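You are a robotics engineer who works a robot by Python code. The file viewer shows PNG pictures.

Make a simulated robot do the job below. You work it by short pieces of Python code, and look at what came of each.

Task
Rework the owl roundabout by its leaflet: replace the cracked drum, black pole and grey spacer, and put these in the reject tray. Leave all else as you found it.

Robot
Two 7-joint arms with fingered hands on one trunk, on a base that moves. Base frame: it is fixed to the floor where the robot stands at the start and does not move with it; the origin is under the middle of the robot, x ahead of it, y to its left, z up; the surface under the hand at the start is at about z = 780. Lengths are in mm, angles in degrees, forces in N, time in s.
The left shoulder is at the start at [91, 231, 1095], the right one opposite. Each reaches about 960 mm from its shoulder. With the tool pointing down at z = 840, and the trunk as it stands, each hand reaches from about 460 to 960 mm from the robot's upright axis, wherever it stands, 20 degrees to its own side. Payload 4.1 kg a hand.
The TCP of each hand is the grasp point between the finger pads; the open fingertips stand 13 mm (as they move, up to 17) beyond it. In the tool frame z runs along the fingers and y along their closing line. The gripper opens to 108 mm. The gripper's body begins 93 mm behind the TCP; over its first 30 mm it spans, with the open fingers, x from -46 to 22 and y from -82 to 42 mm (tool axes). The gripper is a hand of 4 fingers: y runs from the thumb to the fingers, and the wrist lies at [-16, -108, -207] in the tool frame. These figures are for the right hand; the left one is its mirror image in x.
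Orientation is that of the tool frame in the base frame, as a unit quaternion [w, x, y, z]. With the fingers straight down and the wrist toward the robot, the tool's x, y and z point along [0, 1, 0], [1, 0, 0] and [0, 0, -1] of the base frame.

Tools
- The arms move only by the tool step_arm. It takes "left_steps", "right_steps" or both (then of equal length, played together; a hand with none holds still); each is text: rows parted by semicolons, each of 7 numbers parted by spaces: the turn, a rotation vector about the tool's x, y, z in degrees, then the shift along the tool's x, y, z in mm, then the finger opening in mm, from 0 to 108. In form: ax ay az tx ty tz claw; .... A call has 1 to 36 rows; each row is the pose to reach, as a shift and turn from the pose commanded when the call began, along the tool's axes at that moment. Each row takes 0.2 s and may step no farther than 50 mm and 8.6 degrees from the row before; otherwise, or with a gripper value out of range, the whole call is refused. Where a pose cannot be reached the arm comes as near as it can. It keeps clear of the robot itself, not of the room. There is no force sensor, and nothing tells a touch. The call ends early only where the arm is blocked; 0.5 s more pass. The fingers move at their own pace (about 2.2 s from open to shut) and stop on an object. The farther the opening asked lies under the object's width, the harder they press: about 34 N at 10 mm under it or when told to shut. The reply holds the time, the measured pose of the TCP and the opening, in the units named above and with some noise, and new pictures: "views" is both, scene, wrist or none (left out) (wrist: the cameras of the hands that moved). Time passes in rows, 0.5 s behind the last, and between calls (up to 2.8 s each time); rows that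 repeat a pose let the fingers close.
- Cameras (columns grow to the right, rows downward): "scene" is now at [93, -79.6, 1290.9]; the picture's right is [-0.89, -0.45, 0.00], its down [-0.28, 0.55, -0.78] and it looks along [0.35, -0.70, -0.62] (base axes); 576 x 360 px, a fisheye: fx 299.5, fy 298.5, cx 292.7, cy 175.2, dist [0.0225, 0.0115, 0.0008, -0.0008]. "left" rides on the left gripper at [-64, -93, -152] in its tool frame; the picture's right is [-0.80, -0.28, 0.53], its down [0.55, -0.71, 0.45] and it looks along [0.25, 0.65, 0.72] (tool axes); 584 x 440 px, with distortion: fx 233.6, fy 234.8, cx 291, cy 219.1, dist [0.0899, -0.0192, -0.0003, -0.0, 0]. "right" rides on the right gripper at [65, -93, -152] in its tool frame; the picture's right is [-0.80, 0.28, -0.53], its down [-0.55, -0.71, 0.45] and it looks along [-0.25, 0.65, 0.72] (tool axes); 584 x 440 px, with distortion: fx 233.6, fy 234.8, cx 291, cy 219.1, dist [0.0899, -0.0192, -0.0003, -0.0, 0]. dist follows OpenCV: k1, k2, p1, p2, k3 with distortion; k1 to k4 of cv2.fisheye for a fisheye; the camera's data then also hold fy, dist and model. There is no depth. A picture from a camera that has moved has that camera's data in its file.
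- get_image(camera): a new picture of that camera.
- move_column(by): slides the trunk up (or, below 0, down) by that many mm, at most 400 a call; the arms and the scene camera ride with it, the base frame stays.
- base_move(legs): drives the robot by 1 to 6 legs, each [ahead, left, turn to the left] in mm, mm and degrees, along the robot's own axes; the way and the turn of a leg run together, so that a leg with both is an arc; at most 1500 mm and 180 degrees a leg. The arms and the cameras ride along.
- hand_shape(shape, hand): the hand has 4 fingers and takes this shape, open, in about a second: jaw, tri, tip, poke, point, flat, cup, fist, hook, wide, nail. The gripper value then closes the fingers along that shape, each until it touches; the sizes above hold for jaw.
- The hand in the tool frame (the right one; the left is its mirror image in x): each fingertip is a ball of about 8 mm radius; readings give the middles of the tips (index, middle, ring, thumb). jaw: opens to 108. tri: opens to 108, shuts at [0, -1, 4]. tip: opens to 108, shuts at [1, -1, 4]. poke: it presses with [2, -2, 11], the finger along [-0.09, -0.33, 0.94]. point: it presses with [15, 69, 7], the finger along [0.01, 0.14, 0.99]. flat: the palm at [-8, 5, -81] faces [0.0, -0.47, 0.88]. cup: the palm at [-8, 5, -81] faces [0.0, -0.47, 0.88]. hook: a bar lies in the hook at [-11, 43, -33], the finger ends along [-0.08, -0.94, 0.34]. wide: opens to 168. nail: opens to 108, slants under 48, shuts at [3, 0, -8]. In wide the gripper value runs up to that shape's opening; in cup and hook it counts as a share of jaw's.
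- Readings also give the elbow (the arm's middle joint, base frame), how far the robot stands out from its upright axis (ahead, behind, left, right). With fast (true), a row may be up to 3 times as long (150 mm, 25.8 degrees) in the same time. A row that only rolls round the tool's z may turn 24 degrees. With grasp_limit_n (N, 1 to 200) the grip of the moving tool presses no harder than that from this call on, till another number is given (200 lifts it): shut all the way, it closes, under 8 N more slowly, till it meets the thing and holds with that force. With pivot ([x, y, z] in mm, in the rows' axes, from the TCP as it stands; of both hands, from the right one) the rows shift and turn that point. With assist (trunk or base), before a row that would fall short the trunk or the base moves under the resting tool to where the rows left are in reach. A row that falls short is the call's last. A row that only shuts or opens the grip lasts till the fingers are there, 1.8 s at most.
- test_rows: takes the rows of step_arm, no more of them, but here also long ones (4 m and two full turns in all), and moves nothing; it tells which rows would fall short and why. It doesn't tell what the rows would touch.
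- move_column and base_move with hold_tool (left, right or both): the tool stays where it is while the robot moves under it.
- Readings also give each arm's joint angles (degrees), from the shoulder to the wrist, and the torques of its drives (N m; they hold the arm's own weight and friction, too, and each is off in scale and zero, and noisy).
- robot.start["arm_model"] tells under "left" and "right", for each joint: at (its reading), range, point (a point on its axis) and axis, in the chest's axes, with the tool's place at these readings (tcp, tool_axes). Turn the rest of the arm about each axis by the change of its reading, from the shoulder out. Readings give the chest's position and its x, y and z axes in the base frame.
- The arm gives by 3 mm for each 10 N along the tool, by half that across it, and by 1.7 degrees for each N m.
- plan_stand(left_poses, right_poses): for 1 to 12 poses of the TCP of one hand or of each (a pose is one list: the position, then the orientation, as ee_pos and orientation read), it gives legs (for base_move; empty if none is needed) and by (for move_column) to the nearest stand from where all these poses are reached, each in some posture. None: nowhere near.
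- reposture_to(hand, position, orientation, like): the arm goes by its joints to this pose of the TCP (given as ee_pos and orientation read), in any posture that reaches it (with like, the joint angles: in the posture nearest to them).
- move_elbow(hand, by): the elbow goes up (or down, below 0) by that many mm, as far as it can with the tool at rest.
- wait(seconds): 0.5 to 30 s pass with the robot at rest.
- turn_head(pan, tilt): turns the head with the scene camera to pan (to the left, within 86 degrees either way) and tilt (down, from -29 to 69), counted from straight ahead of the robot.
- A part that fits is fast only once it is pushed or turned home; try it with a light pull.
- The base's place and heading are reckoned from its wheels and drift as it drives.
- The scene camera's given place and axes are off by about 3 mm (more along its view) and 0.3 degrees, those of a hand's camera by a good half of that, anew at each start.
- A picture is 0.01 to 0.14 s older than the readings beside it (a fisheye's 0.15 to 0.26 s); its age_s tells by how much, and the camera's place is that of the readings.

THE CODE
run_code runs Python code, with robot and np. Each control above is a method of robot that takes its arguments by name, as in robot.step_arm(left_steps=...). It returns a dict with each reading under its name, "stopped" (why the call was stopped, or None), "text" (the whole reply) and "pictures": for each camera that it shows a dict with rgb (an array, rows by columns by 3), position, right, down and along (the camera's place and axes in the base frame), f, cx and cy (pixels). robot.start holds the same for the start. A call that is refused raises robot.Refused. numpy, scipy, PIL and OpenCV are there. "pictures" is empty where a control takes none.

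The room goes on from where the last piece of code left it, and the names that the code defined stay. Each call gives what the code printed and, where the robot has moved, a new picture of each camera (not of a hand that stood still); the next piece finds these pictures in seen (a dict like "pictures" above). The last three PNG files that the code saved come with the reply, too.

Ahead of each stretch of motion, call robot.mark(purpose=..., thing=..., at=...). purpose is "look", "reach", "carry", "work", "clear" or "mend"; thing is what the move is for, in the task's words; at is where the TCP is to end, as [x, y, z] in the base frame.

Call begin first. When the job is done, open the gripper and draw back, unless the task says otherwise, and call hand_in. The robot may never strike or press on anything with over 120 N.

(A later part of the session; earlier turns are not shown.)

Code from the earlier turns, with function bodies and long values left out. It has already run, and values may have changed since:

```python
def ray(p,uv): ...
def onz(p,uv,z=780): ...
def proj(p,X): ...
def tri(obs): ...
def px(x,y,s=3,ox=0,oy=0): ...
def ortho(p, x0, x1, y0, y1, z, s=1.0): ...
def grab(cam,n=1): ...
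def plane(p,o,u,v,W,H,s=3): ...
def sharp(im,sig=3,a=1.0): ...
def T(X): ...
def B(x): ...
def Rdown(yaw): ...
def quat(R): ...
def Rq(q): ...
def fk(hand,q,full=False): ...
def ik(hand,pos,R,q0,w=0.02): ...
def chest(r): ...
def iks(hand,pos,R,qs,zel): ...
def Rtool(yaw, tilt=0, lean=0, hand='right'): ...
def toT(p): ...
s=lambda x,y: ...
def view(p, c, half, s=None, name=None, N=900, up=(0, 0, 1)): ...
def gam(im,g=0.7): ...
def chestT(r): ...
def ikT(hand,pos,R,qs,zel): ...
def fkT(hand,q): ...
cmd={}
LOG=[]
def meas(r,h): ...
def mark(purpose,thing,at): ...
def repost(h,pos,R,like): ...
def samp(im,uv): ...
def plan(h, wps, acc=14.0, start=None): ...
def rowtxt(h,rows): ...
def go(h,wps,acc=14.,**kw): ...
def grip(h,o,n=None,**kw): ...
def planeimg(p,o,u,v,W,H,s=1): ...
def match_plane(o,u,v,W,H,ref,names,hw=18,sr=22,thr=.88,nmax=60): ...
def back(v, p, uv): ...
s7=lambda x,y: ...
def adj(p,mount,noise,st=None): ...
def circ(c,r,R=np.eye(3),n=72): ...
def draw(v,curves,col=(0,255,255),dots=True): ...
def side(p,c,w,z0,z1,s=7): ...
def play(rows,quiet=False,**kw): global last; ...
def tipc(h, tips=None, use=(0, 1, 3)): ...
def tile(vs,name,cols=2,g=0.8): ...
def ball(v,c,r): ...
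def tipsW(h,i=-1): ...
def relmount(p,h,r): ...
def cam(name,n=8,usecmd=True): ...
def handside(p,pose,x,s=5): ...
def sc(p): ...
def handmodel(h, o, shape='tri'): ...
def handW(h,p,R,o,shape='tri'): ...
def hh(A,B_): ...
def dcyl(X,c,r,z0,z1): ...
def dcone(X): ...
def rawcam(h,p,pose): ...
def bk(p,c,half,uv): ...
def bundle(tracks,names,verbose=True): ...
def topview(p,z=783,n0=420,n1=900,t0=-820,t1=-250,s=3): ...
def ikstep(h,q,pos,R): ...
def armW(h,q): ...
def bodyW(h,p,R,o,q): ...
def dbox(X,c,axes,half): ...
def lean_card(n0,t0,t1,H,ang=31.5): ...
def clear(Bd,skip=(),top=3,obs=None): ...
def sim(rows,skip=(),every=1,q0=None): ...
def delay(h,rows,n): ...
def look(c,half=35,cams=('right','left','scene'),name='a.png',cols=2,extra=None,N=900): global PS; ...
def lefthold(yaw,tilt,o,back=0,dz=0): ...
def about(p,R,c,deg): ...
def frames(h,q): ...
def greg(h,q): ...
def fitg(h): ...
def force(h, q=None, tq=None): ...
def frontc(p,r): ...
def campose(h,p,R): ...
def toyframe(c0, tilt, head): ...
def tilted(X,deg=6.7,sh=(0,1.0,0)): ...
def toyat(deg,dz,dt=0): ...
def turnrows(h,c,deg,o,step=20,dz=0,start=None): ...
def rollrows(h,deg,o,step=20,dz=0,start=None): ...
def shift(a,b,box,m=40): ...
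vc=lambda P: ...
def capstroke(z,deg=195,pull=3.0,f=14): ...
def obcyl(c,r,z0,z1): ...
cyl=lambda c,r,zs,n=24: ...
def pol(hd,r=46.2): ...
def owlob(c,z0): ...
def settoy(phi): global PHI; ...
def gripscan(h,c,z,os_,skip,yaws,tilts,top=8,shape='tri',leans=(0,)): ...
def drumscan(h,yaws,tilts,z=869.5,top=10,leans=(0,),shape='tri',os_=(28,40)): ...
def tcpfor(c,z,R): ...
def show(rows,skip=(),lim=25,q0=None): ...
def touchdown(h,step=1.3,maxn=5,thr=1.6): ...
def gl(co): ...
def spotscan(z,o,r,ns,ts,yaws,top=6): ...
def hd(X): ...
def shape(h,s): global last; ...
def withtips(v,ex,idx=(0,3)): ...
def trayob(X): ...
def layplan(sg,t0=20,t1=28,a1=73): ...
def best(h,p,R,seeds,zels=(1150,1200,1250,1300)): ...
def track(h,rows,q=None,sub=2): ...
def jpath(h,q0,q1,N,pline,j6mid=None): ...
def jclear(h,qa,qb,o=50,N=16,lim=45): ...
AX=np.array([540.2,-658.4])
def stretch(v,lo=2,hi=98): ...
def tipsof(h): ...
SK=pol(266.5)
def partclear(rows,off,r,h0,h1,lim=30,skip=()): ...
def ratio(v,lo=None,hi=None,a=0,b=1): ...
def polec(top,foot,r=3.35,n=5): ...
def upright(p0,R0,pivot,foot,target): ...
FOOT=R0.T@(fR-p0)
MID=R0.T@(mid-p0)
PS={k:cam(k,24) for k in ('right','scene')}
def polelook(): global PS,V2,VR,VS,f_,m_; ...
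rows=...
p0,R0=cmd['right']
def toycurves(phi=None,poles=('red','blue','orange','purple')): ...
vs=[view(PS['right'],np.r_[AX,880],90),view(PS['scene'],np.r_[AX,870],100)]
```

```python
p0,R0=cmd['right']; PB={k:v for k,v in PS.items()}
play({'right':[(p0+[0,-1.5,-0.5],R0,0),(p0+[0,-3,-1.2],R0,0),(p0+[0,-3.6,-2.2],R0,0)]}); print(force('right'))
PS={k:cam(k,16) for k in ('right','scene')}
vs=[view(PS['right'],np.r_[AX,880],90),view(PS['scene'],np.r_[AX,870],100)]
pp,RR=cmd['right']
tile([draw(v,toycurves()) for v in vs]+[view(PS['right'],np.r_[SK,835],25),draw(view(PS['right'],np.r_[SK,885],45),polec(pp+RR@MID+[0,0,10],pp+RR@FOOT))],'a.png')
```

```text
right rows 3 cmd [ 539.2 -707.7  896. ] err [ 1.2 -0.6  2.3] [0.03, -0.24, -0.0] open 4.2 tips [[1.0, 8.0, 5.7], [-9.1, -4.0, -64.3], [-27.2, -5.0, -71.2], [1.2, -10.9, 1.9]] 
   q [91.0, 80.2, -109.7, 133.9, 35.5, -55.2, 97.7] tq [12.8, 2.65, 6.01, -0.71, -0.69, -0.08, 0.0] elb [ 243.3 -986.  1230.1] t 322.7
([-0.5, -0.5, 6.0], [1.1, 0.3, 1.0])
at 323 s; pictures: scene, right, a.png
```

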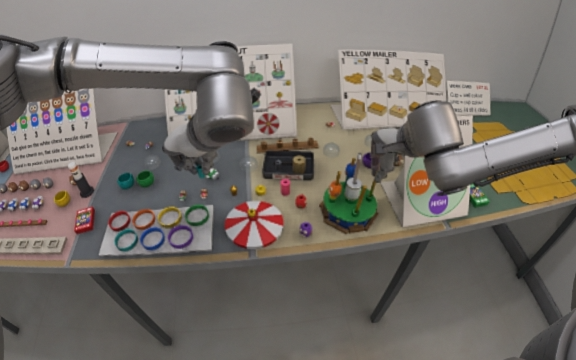

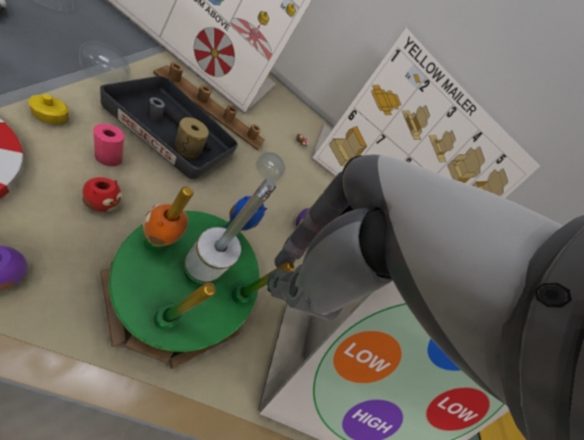

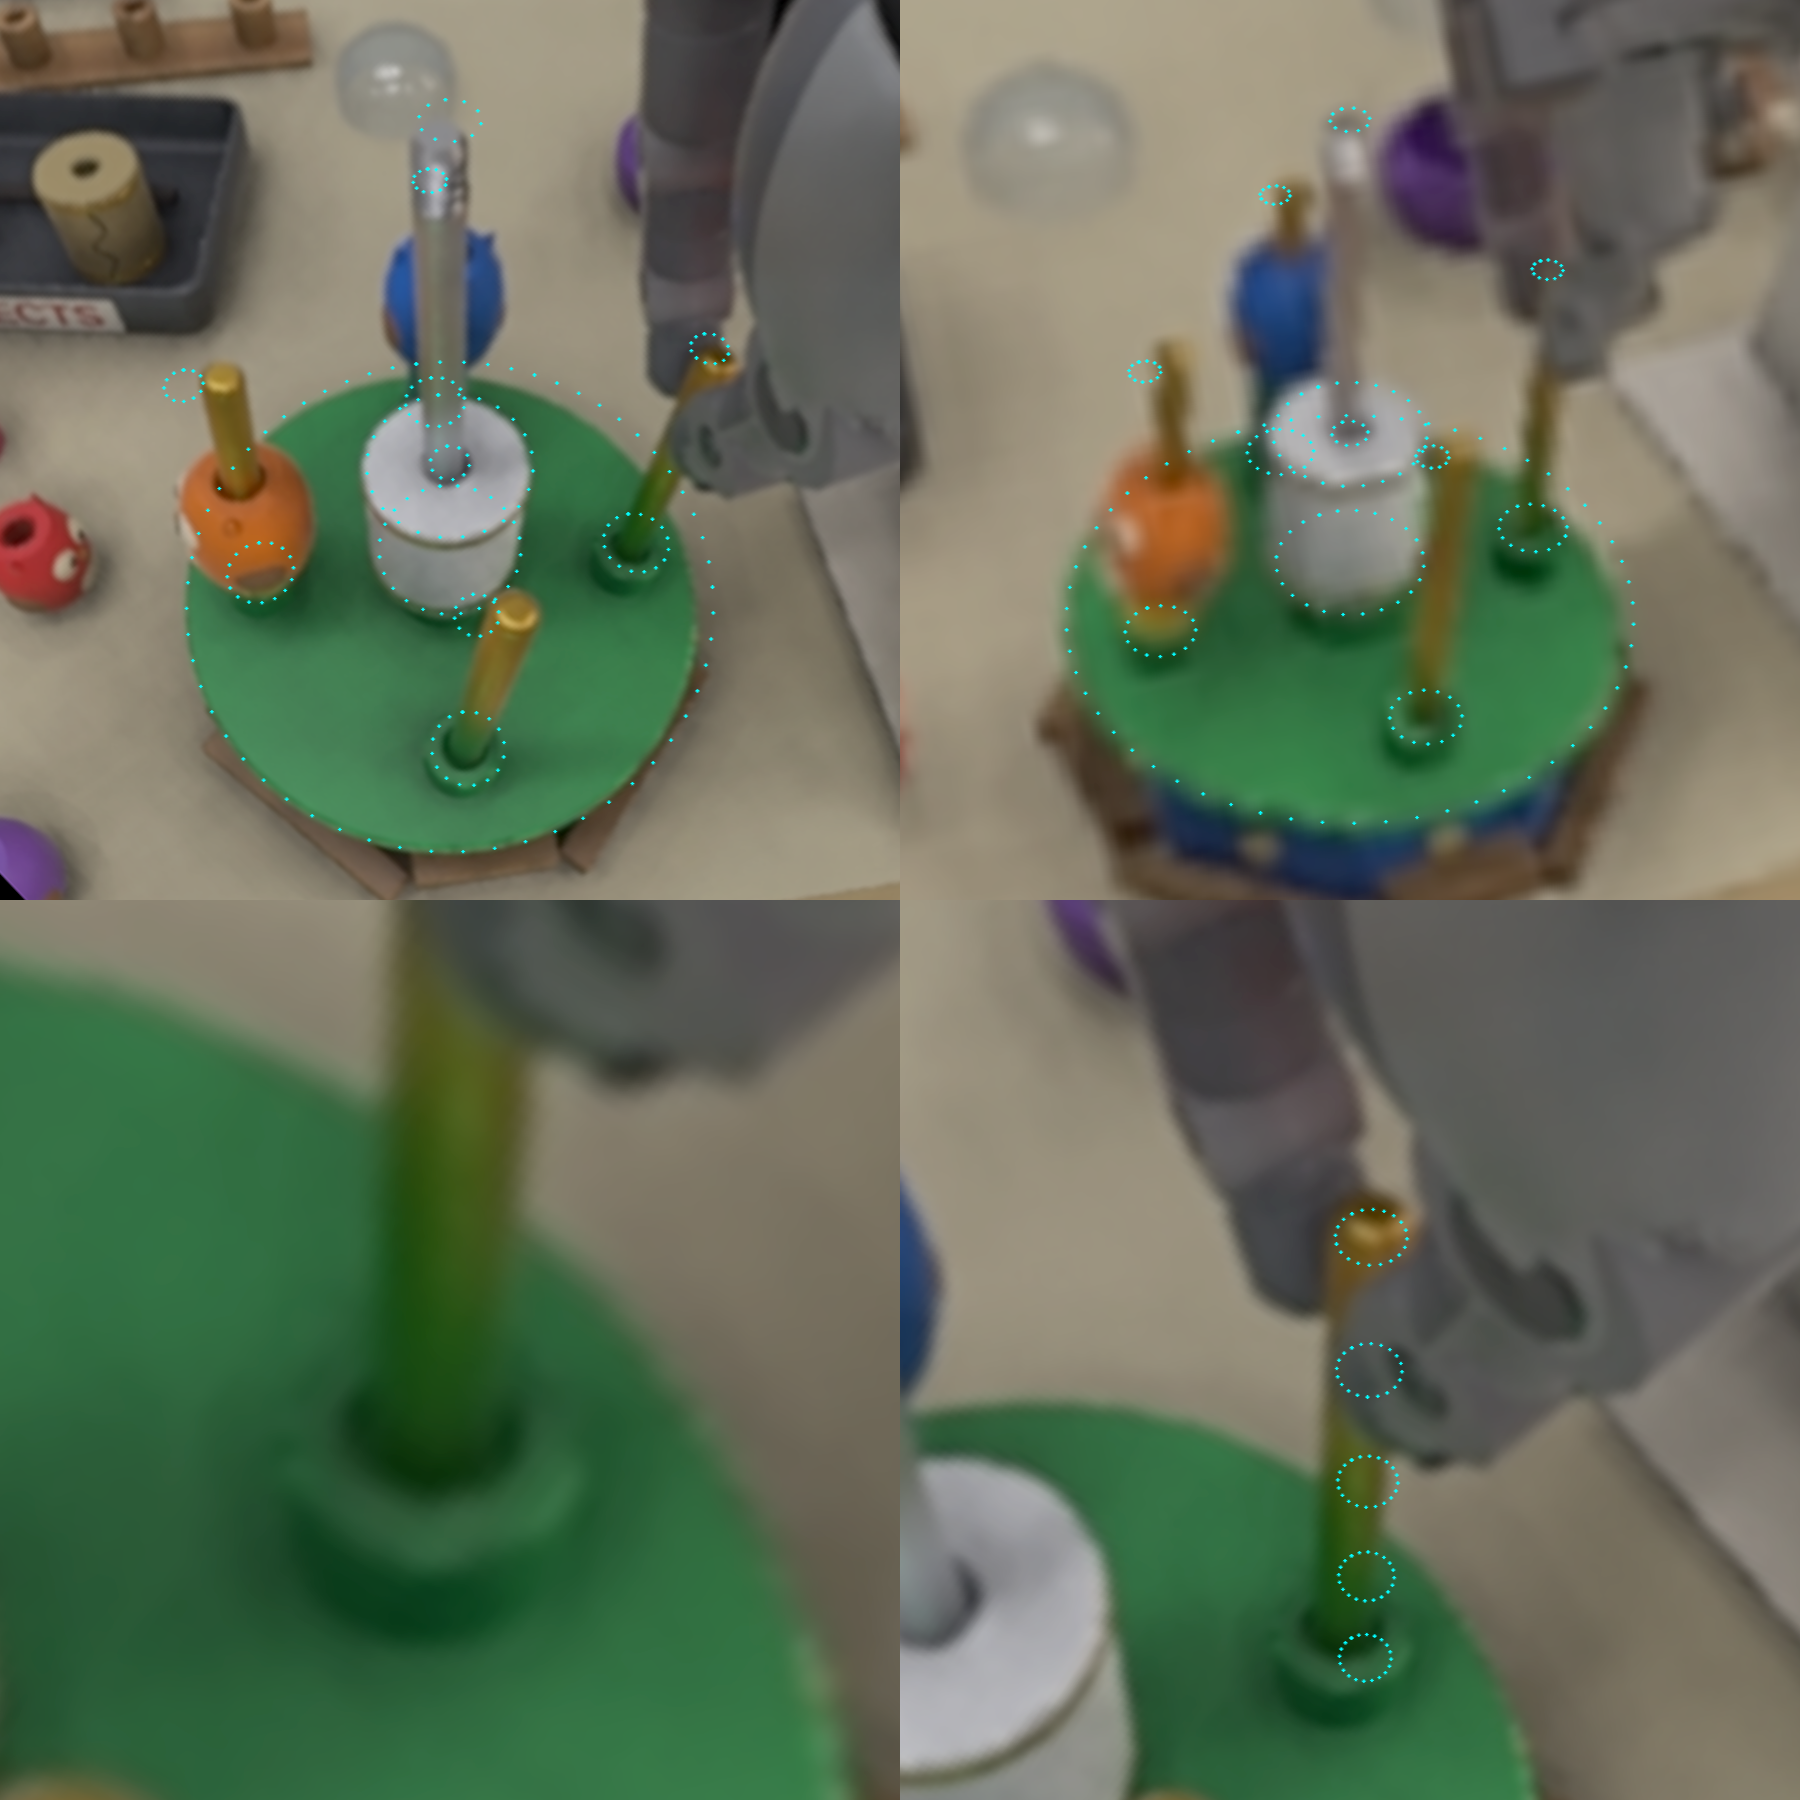

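```python
p0,R0=cmd['right']
mark('work','light pull on the gold pole',(539.2,-702,905))
W=[(539.2,-707,898),(539.2,-705.5,900),(539.2,-704.1,901.6),(539.2,-703,903),(539.2,-702,904.2),(539.2,-701.5,905)]
play({'right':[(np.array(w),R0,0) for w in W]}); print(force('right'))
def toylook(ex=None):
    global PS
    PS={k:cam(k,16) for k in ('right','scene')}
    vs=[view(PS['right'],np.r_[AX,880],90),view(PS['scene'],np.r_[AX,870],100)]
    pp,RR=cmd['right']
    tile([draw(v,toycurves()) for v in vs]+[view(PS['right'],np.r_[SK,835],25),draw(view(PS['right'],np.r_[SK,885],45),polec(pp+RR@MID+[0,0,10],pp+RR@FOOT))],'a.png')
toylook()
```

```text
right rows 6 cmd [ 539.2 -701.5  905. ] err [ 1.1 -0.9  1.2] [-0.05, -0.16, -0.0] open 3.4 tips [[1.0, 8.0, 5.7], [-9.1, -4.0, -64.3], [-27.2, -5.0, -71.2], [0.2, -11.7, 3.2]] 
   q [92.0, 79.7, -109.1, 134.4, 37.0, -56.2, 97.6] tq [15.83, 3.34, 8.28, -1.5, -1.47, -0.24, 0.09] elb [ 247.4 -984.7 1232.4] t 324.4
([-1.4, -0.1, 0.7], [1.1, 0.3, 1.0])
at 324 s; pictures: scene, right, a.png
```

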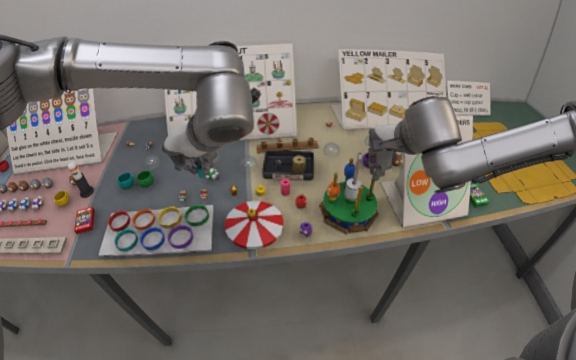

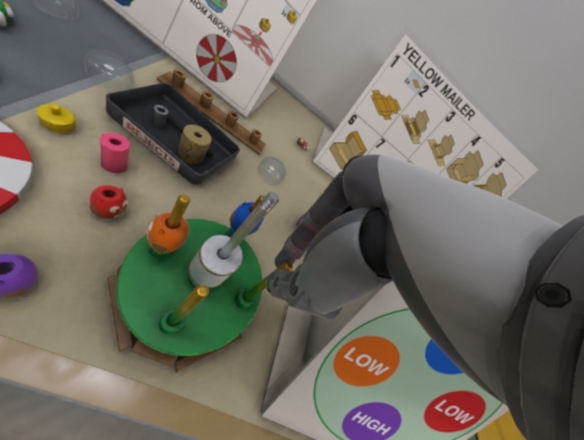

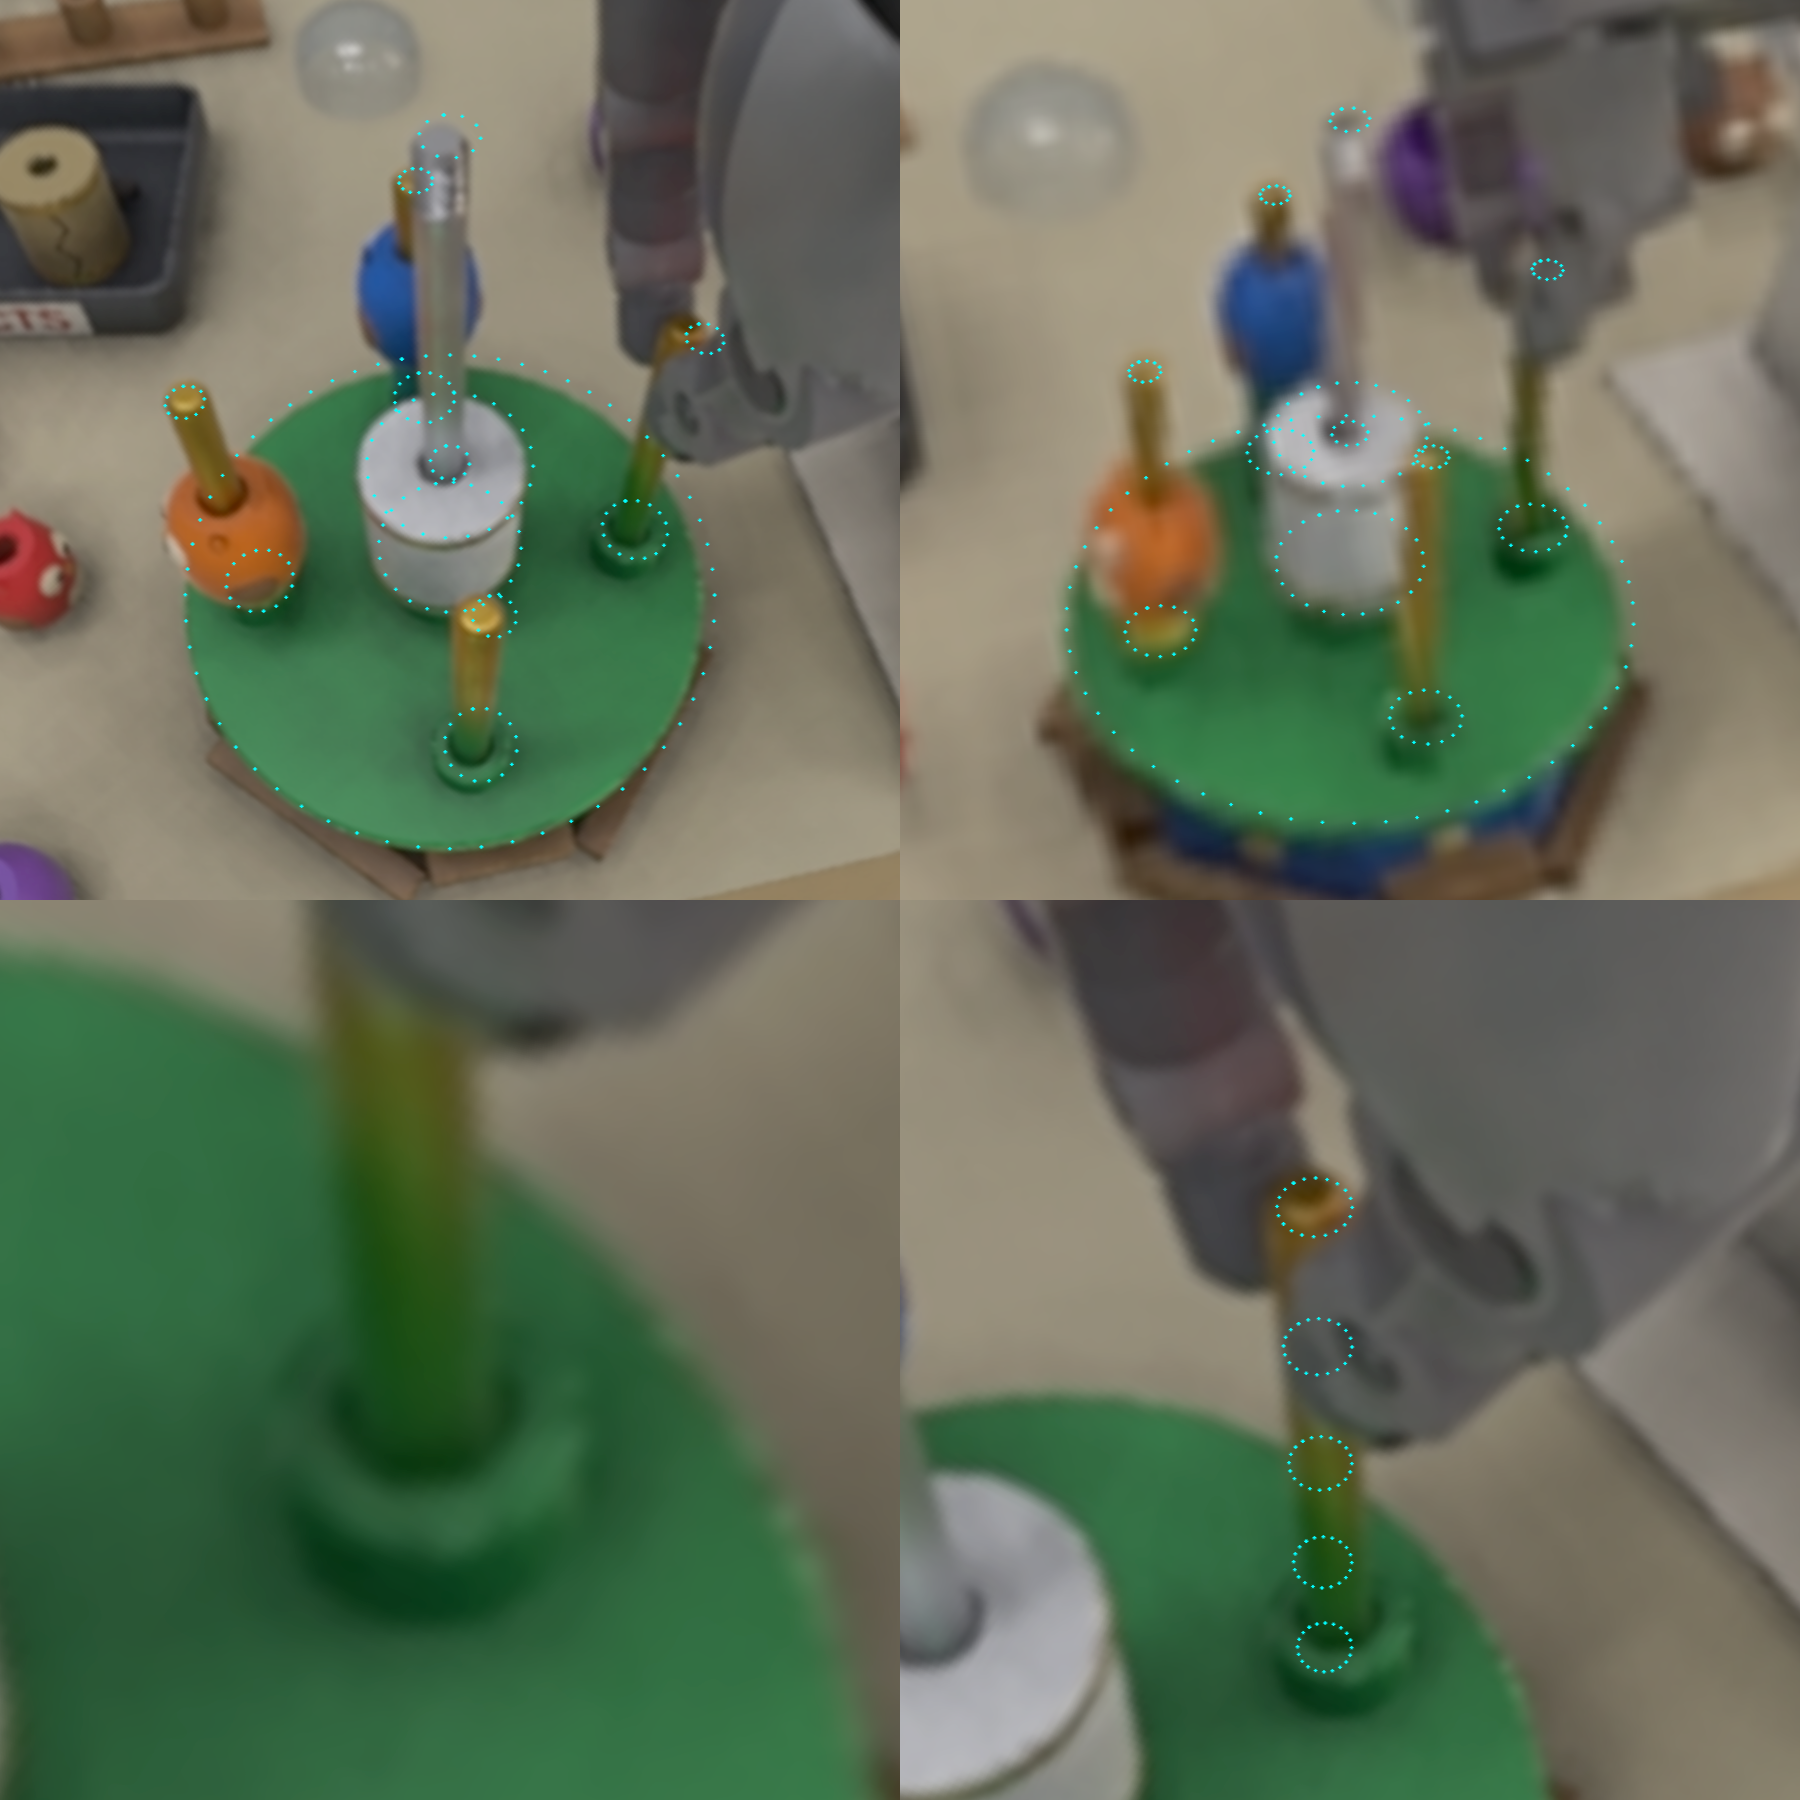

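```python
for i,l in enumerate(LOG):
    p=l['cmd'][0]
    if 200<l['t']<285 and np.linalg.norm(p[:2]-AX)<90:
        print(i,l['h'],l['t'],np.round(p,1),'err',np.round(l['p']-p,1),'o',l['o'],'F',force(l['h'],l['q'],l['tq'])[0],np.round(l['tips'][[0,1,3]],1).tolist())
```

```text
87 right 202.9 [ 502.3 -633.7  852.5] err [-0.5 -0.4  1.2] o 31.0 F [-0.2, -0.2, 0.4] [[9.1, 23.7, 4.7], [-9.9, 22.6, 3.9], [0.2, -23.3, 3.2]]
88 right 204.4 [ 502.3 -633.7  852.5] err [-0.6 -0.6  1. ] o 8.1 F [-0.9, -0.6, 1.4] [[9.6, 9.8, 3.9], [-9.7, 11.0, 4.3], [-0.3, -13.6, 2.8]]
93 right 218.0 [ 515.4 -697.7  858.6] err [-0.1 -1.6  0.1] o 38.0 F [-0.2, -0.1, 0.2] [[10.1, 28.1, 3.9], [-9.0, 28.2, 3.9], [-2.4, -27.9, 3.6]]
94 right 219.5 [ 515.4 -697.7  858.6] err [-0.3 -1.7  0.1] o 22.4 F [-0.0, 0.1, -0.1] [[9.7, 18.5, 3.9], [-10.1, 18.7, 4.0], [-0.7, -19.3, 2.8]]
95 right 222.6 [ 542.7 -705.7  872.6] err [ 0.  -0.4  0. ] o 20.7 F [-0.8, -0.2, 0.6] [[10.4, 19.3, 4.4], [-10.1, 18.7, 4.0], [-0.7, -19.3, 2.8]]
100 right 234.5 [ 540.4 -705.8  841.1] err [-0.5 -0.9  0. ] o 30.3 F [-1.4, -0.3, 1.1] [[8.4, 22.3, 4.1], [-10.3, 23.2, 4.0], [-1.5, -22.7, 3.4]]
101 right 236.4 [ 541.2 -704.9  841.1] err [-1.1 -1.8  0. ] o 5.9 F [0.2, 0.1, 0.7] [[9.3, 10.7, 5.3], [-8.4, 9.2, 4.6], [-0.6, -13.6, 2.8]]
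105 right 248.0 [ 540.9 -705.8  901.6] err [ 0.7 -0.6 -0.6] o 24.6 F [-1.4, -0.3, 1.2] [[9.4, 20.1, 3.6], [-9.4, 19.0, 4.0], [-1.6, -19.9, 3.0]]
106 right 250.5 [ 540.1 -704.   901.6] err [ 2.2 -2.3 -0.3] o 30.2 F [0.1, 0.1, -0.1] [[-0.3, 20.4, 5.9], [-10.1, -3.6, -50.8], [-1.8, -24.4, 2.9]]
107 right 251.3 [ 540.1 -704.   901.6] err [ 2.2 -2.3 -0.3] o 21.6 F [-0.8, -0.0, 0.7] [[-0.3, 16.4, 4.5], [-10.1, -3.6, -50.8], [-1.4, -18.6, 3.3]]
108 right 252.8 [ 540.1 -704.   901.6] err [ 0.9 -0.2 -0.2] o 5.2 F [-0.3, 0.2, 0.2] [[1.4, 8.0, 4.1], [-8.6, -3.6, -55.9], [1.5, -10.0, 3.4]]
109 right 254.0 [ 540.1 -704.   905.6] err [-0.  -0.4 -0.7] o 5.1 F [-1.2, 0.0, 1.2] [[1.4, 8.0, 4.1], [-9.7, -3.0, -62.5], [0.6, -10.9, 3.6]]
110 right 256.3 [ 540.1 -704.  1013.6] err [ 0.7 -1.5  0.4] o 3.3 F [-0.5, 0.3, 0.0] [[0.5, 9.6, 4.9], [-8.7, -3.6, -58.2], [0.6, -10.9, 3.6]]
113 right 266.3 [ 539.7 -660.8  893.6] err [ 0.9 -1.1  0.8] o 39.7 F [-0.8, -0.4, 1.1] [[-0.5, 29.0, 4.1], [-10.2, -4.1, -50.9], [-1.9, -29.8, 2.9]]
114 right 267.5 [ 540.6 -659.9  871.6] err [-0.5  0.2  0.9] o 39.7 F [-0.3, 0.0, 0.4] [[-0.5, 29.0, 4.1], [-10.2, -4.1, -50.9], [-1.9, -29.8, 2.9]]
115 right 268.8 [ 540.6 -659.9  871.6] err [-0.9  0.3  1.1] o 28.9 F [-2.4, 0.5, 1.0] [[0.5, 21.6, 3.3], [-9.5, -3.8, -56.1], [-1.3, -22.8, 2.5]]
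116 right 270.3 [ 540.6 -659.9  901.6] err [ 0.3 -0.3 -0.9] o 28.9 F [-2.2, -0.1, -0.2] [[0.5, 21.6, 3.3], [-8.4, -2.8, -64.5], [-0.8, -23.0, 2.5]]
at 324 s; pictures: none, as the robot has not moved
```

```python
p0,R0=cmd['right']
mark('work','press the gold pole home',(539.2,-707.5,892))
W=[(539.0,-702.5,903.5),(538.8,-704.1,901.2),(538.8,-705.8,899),(538.8,-707.2,897),(538.8,-707.5,895),(538.8,-707.5,893.5),(538.8,-707.5,892.5)]
play({'right':[(np.array(w),R0,0) for w in W]},grasp_limit_n=14); print(force('right'))
toylook()
```

```text
right rows 7 cmd [ 538.8 -707.5  892.5] err [-0.2  0.9  5.7] [0.05, -0.4, 0.09] open 3.3 tips [[0.5, 6.5, 4.4], [-8.9, -2.2, -62.9], [-27.2, -5.0, -71.2], [1.3, -10.8, 1.9]] 
   q [91.6, 80.0, -110.7, 133.9, 34.9, -54.9, 98.4] tq [10.63, 1.58, 3.75, -0.83, 0.01, -0.02, -0.12] elb [ 243.1 -987.2 1229.4] t 326.3
([-0.9, -0.6, 11.6], [1.1, 0.4, 1.0])
at 326 s; pictures: scene, right, a.png
```

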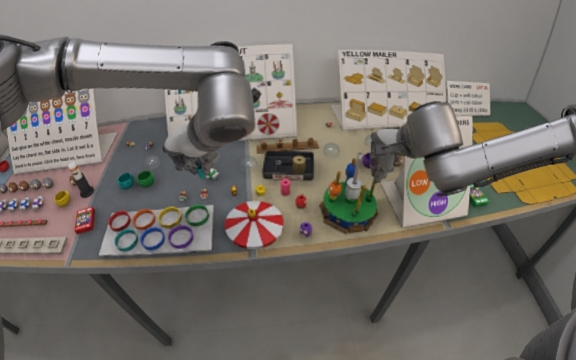

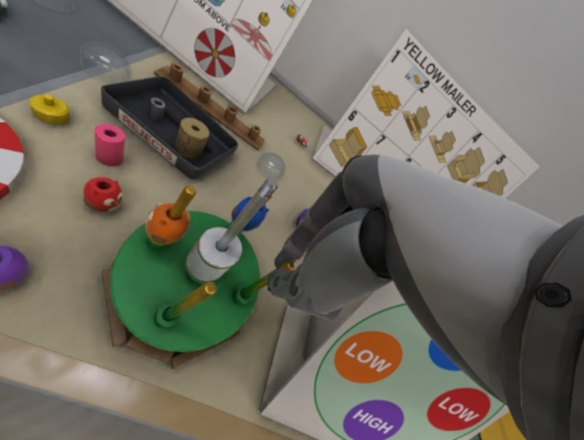

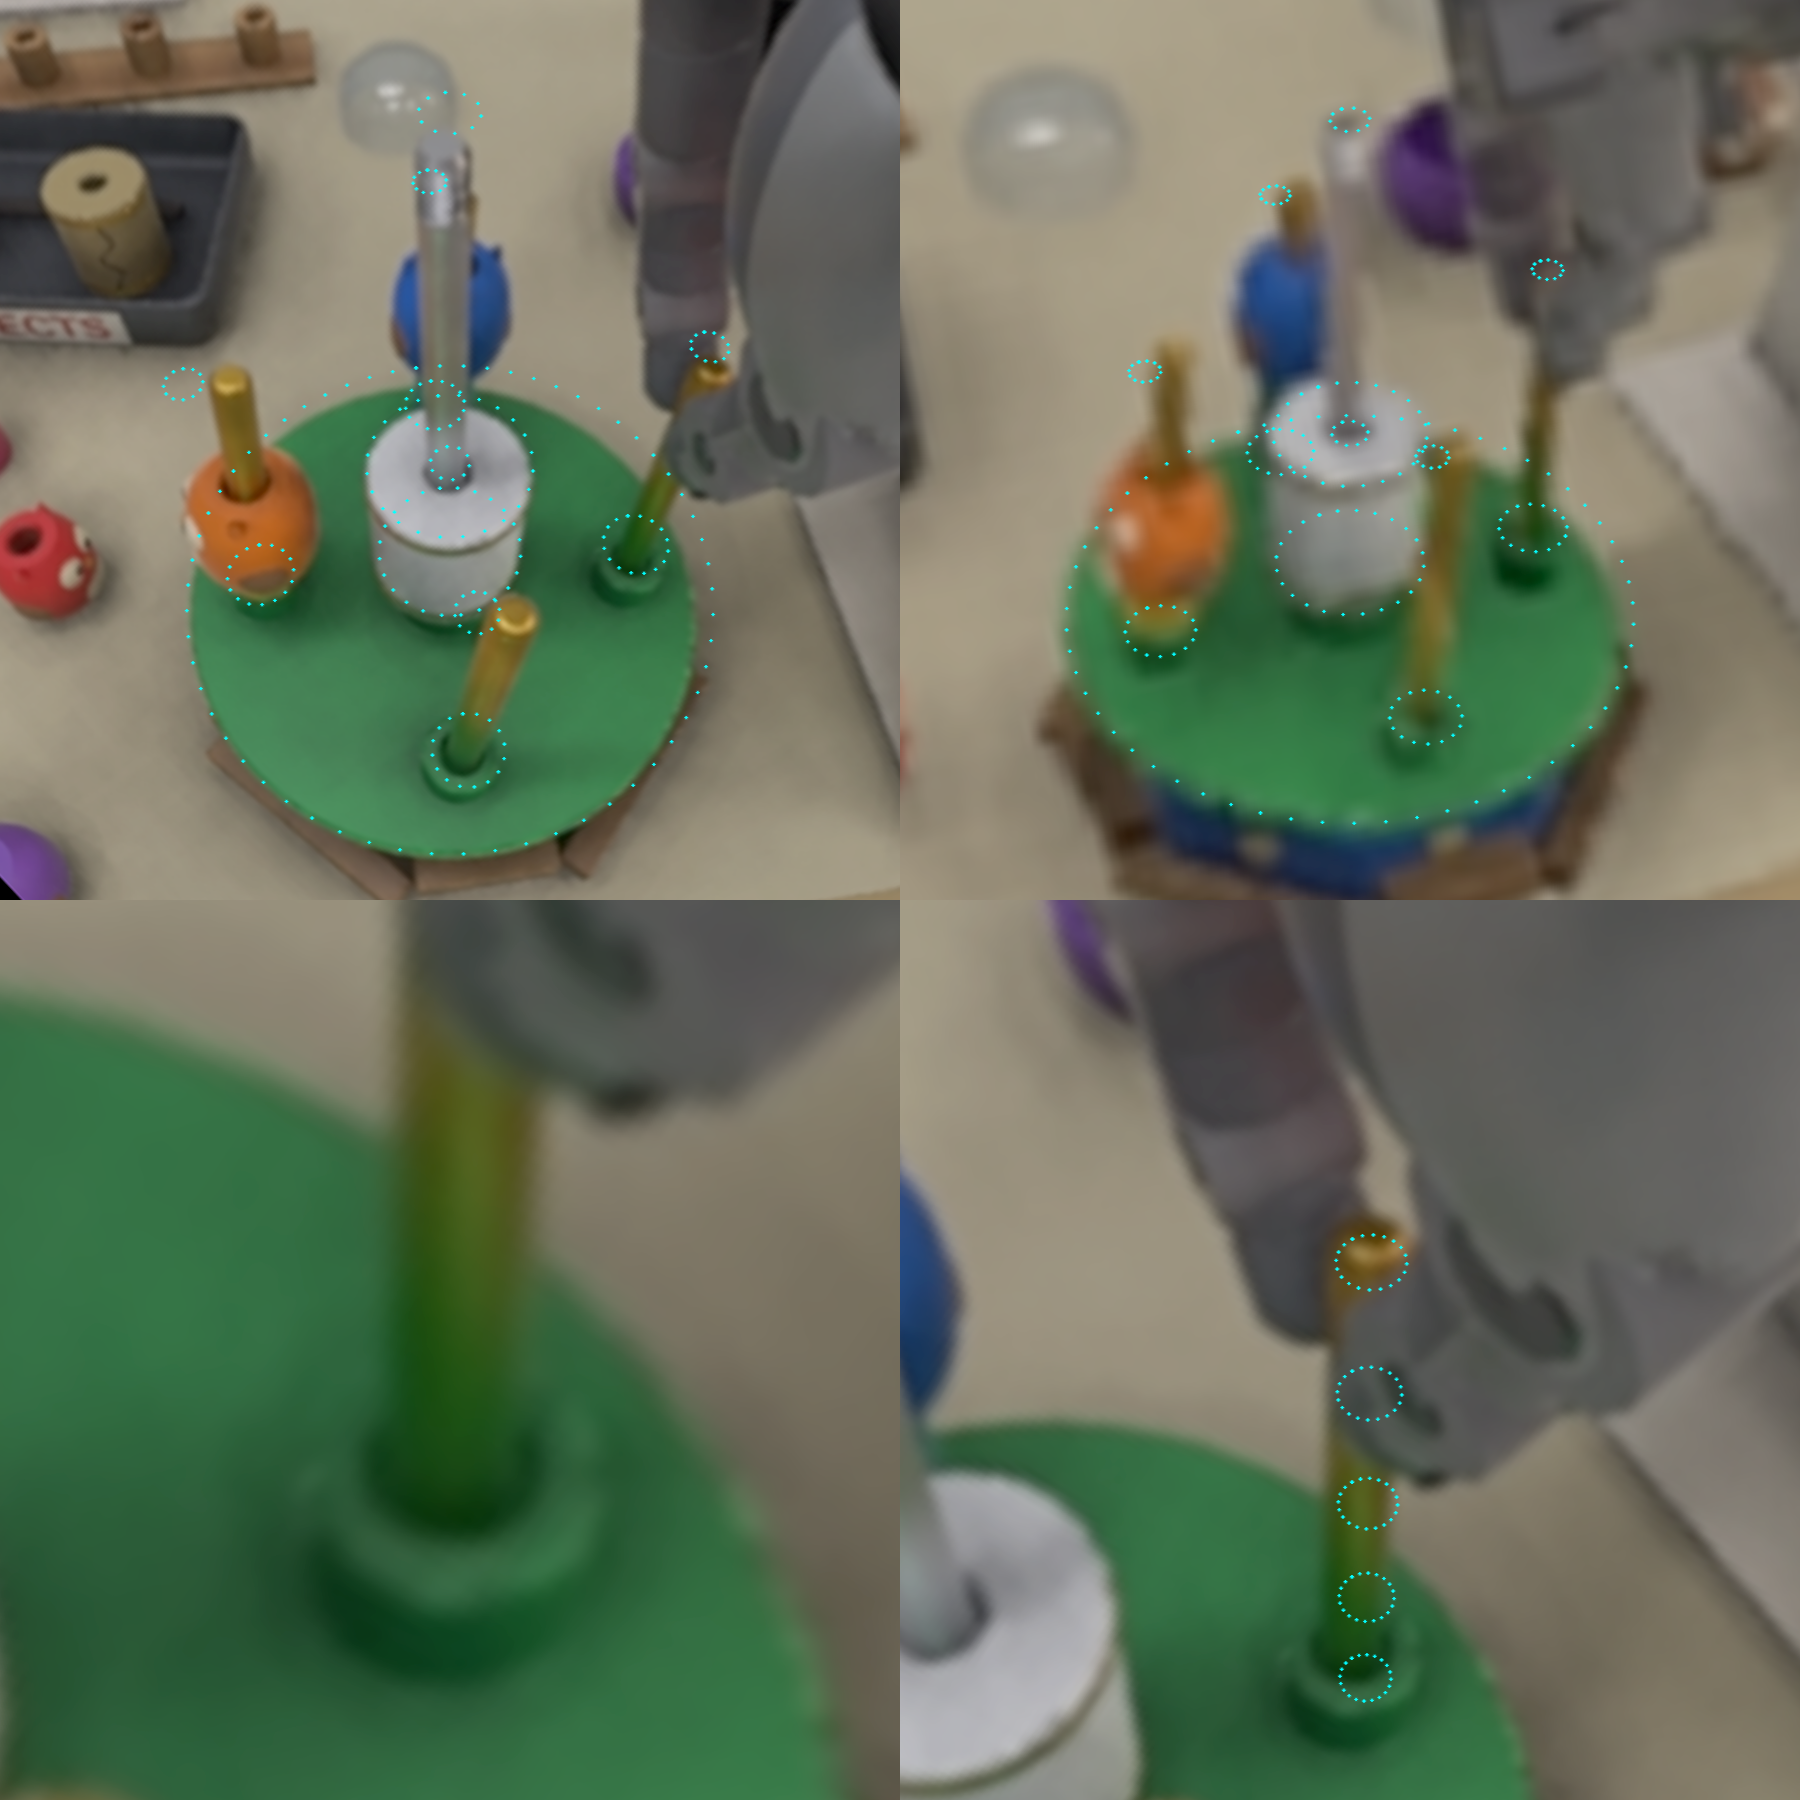

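```python
p0,R0=cmd['right']
W=[(538.8,-707.5,890.5),(538.8,-707.5,889),(538.8,-707.5,889)]
play({'right':[(np.array(w),R0,0) for w in W]}); print(force('right'))
mark('work','light pull on the gold pole',(538.8,-703,905))
W=[(538.8,-707.5,892),(538.8,-707.3,895.5),(538.8,-706.3,898.5),(538.8,-704.8,901),(538.8,-703.8,903),(538.8,-703.2,904.5),(538.8,-703,905)]
play({'right':[(np.array(w),R0,0) for w in W]}); print(force('right'))
toylook()
```

```text
right rows 3 cmd [ 538.8 -707.5  889. ] err [ 0.5 -0.9  8.1] [0.13, -0.47, 0.16] open 3.9 tips [[2.1, 7.7, 3.7], [-8.9, -2.2, -62.9], [-27.2, -5.0, -71.2], [1.3, -10.8, 1.9]] 
   q [91.4, 80.0, -110.6, 133.7, 34.6, -54.8, 98.4] tq [8.9, 1.36, 2.14, -0.24, 0.5, 0.02, -0.08] elb [ 241.7 -987.4 1230.4] t 327.4
([-0.1, -0.7, 14.6], [1.1, 0.4, 1.0])
right rows 7 cmd [ 538.8 -703.   905. ] err [ 0.7 -0.7  0.8] [-0.06, -0.16, 0.08] open 3.7 tips [[2.1, 7.7, 3.7], [-8.9, -2.2, -62.9], [-27.2, -5.0, -71.2], [0.6, -10.1, 3.5]] 
   q [92.5, 80.0, -110.1, 134.5, 36.7, -55.8, 97.9] tq [15.94, 3.31, 7.99, -1.37, -1.46, -0.17, 0.09] elb [ 241.2 -984.5 1232.1] t 329.3
([-1.1, -0.3, 0.6], [1.1, 0.3, 1.0])
at 329 s; pictures: scene, right, a.png
```

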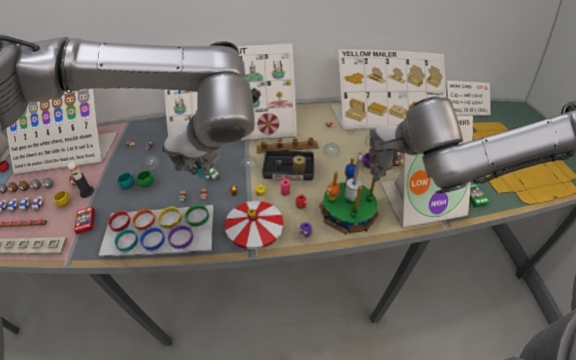

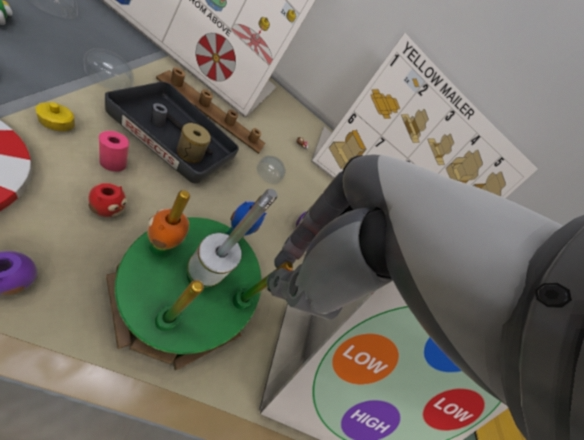

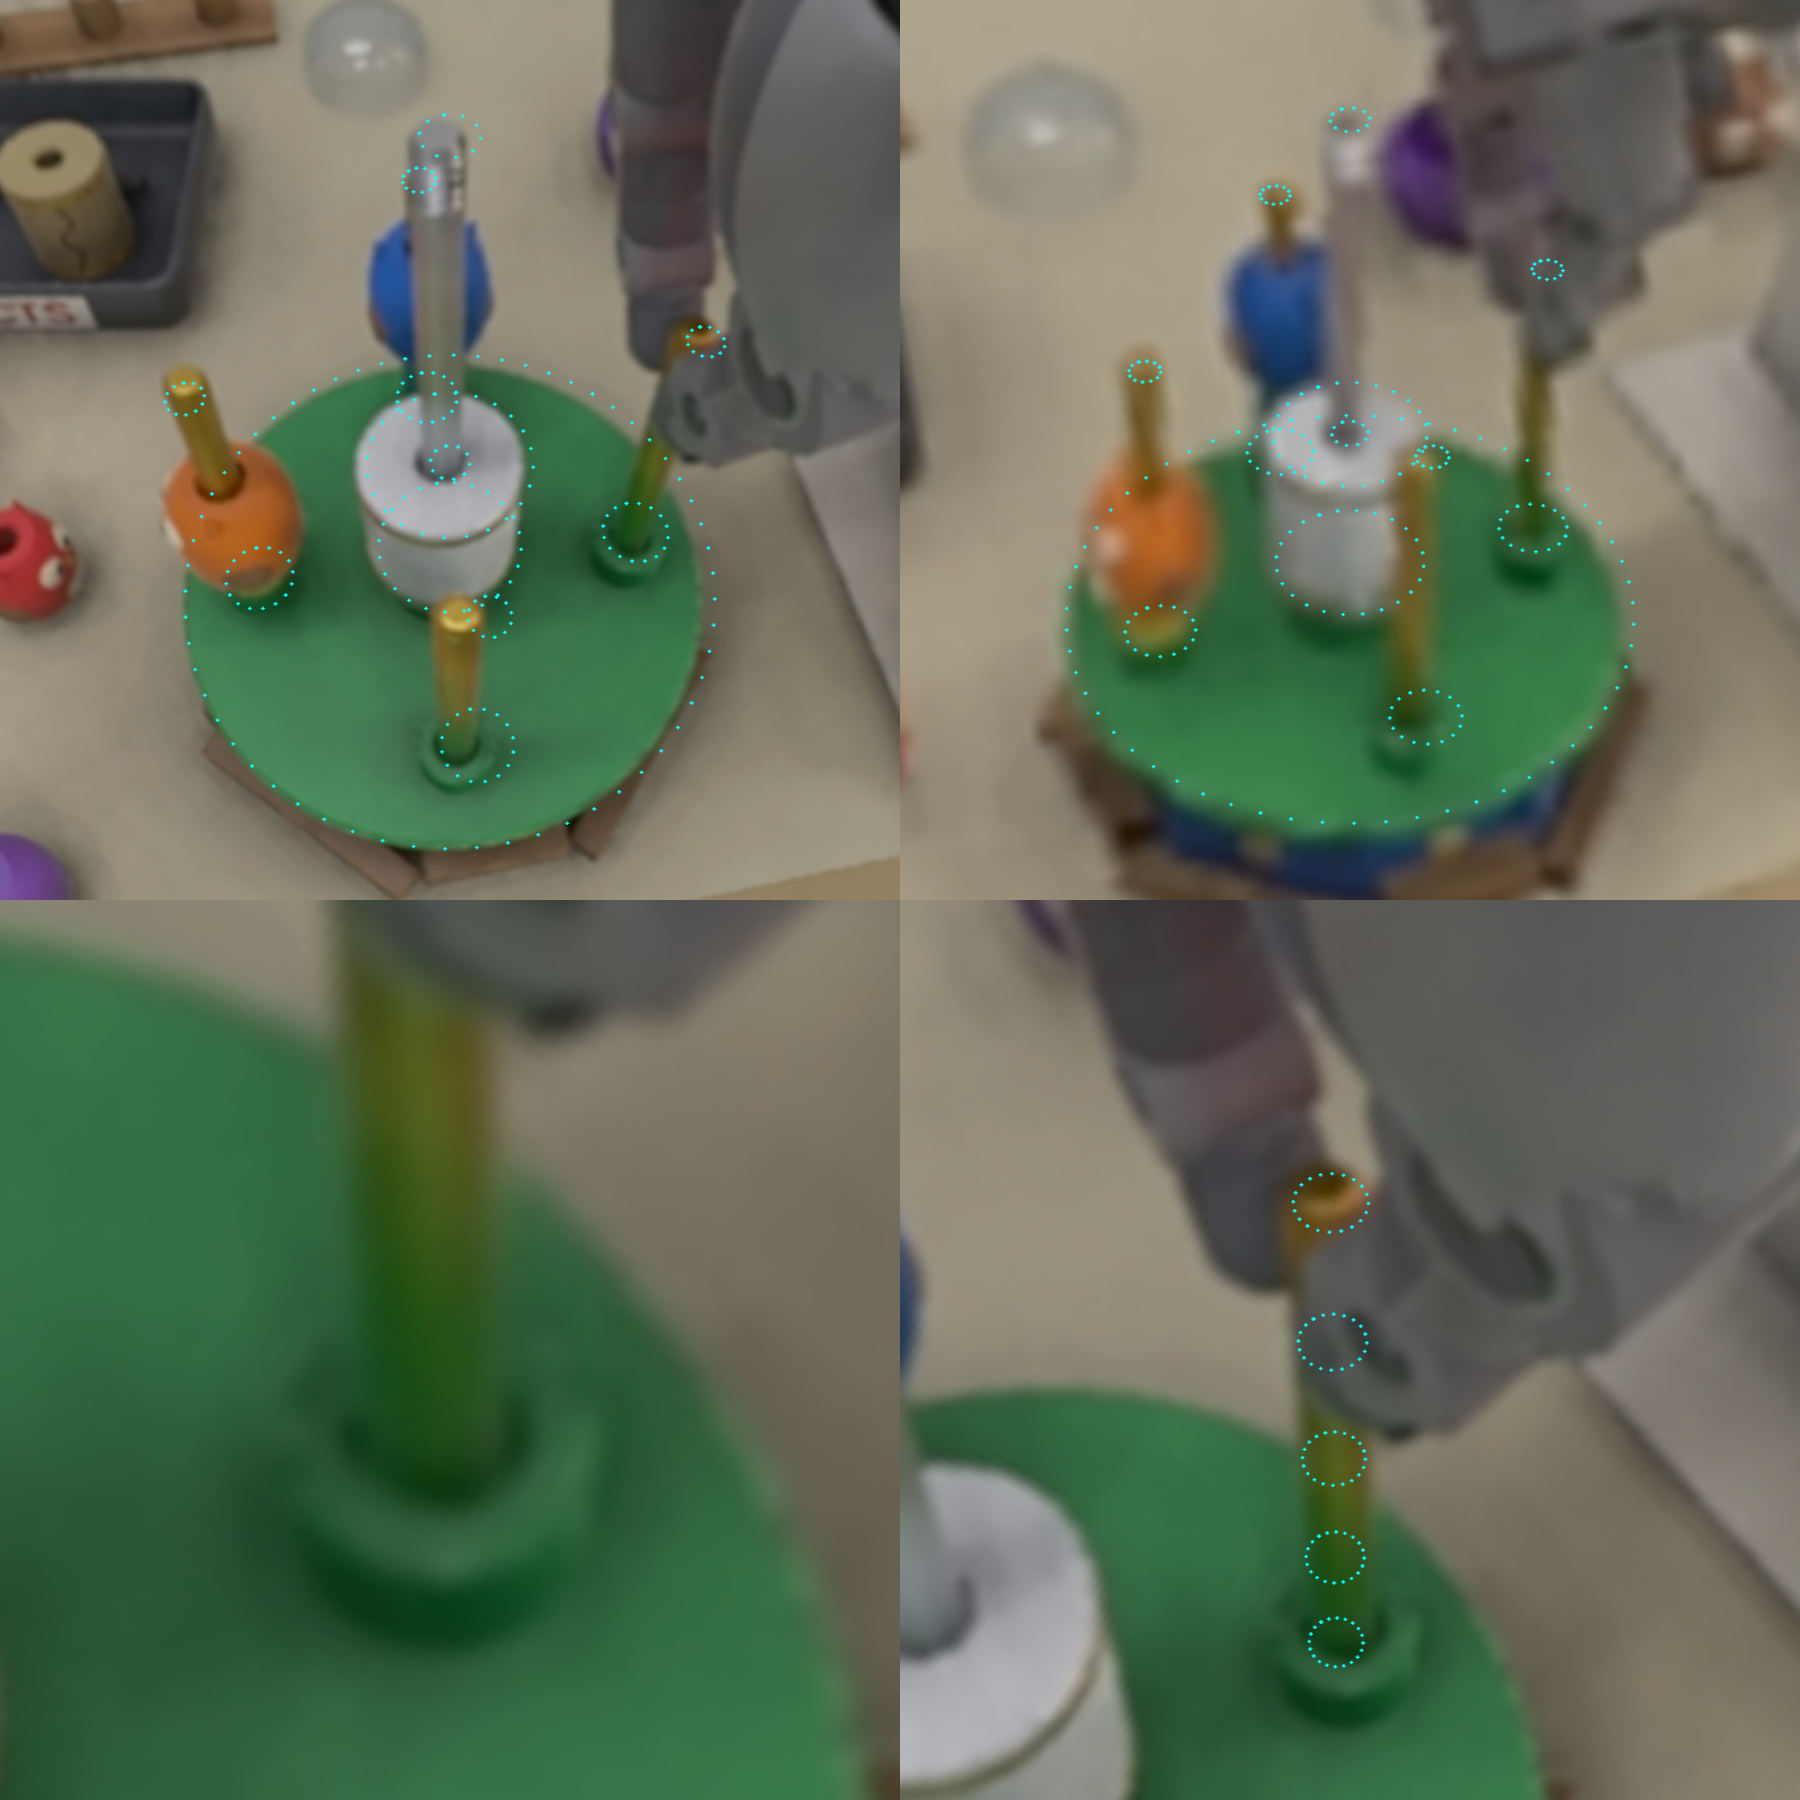

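```python
p0,R0=cmd['right']
mark('carry','gold pole down into its seat',(539.2,-704.1,901.3))
W=[(539.0,-703.6,903.6),(539.3,-704.1,902.2),(539.4,-704.1,901.3)]
play({'right':[(np.array(w),R0,0) for w in W]},grasp_limit_n=6); print(force('right'))
mark('clear','gold pole',(539.4,-704.1,901.3))
grip('right',24)
toylook()
```

```text
right rows 3 cmd [ 539.4 -704.1  901.3] err [ 0.1 -0.4 -0.9] [-0.06, -0.16, 0.08] open 3.0 tips [[1.4, 7.1, 5.0], [-8.7, -3.6, -64.1], [-27.2, -5.0, -71.2], [1.5, -12.1, 2.8]] 
   q [92.0, 79.8, -110.1, 134.2, 36.1, -55.6, 98.0] tq [15.71, 3.74, 7.76, -1.3, -1.31, -0.17, 0.03] elb [ 244.5 -983.8 1233.4] t 330.4
([-0.3, -0.0, 0.8], [1.1, 0.3, 1.0])
right rows 1 cmd [ 539.4 -704.1  901.3] err [ 0.1 -0.4 -1.1] [-0.06, -0.16, 0.08] open 26.0 tips [[-0.9, 20.1, 4.5], [-9.9, -4.2, -51.6], [-27.0, -7.7, -60.6], [-0.5, -21.3, 3.1]] 
   q [92.0, 79.8, -110.1, 134.2, 36.1, -55.6, 98.0] tq [15.57, 3.82, 8.26, -1.28, -1.41, -0.22, 0.04] elb [ 244.5 -983.8 1233.4] t 332.1
at 332 s; pictures: scene, right, a.png
```

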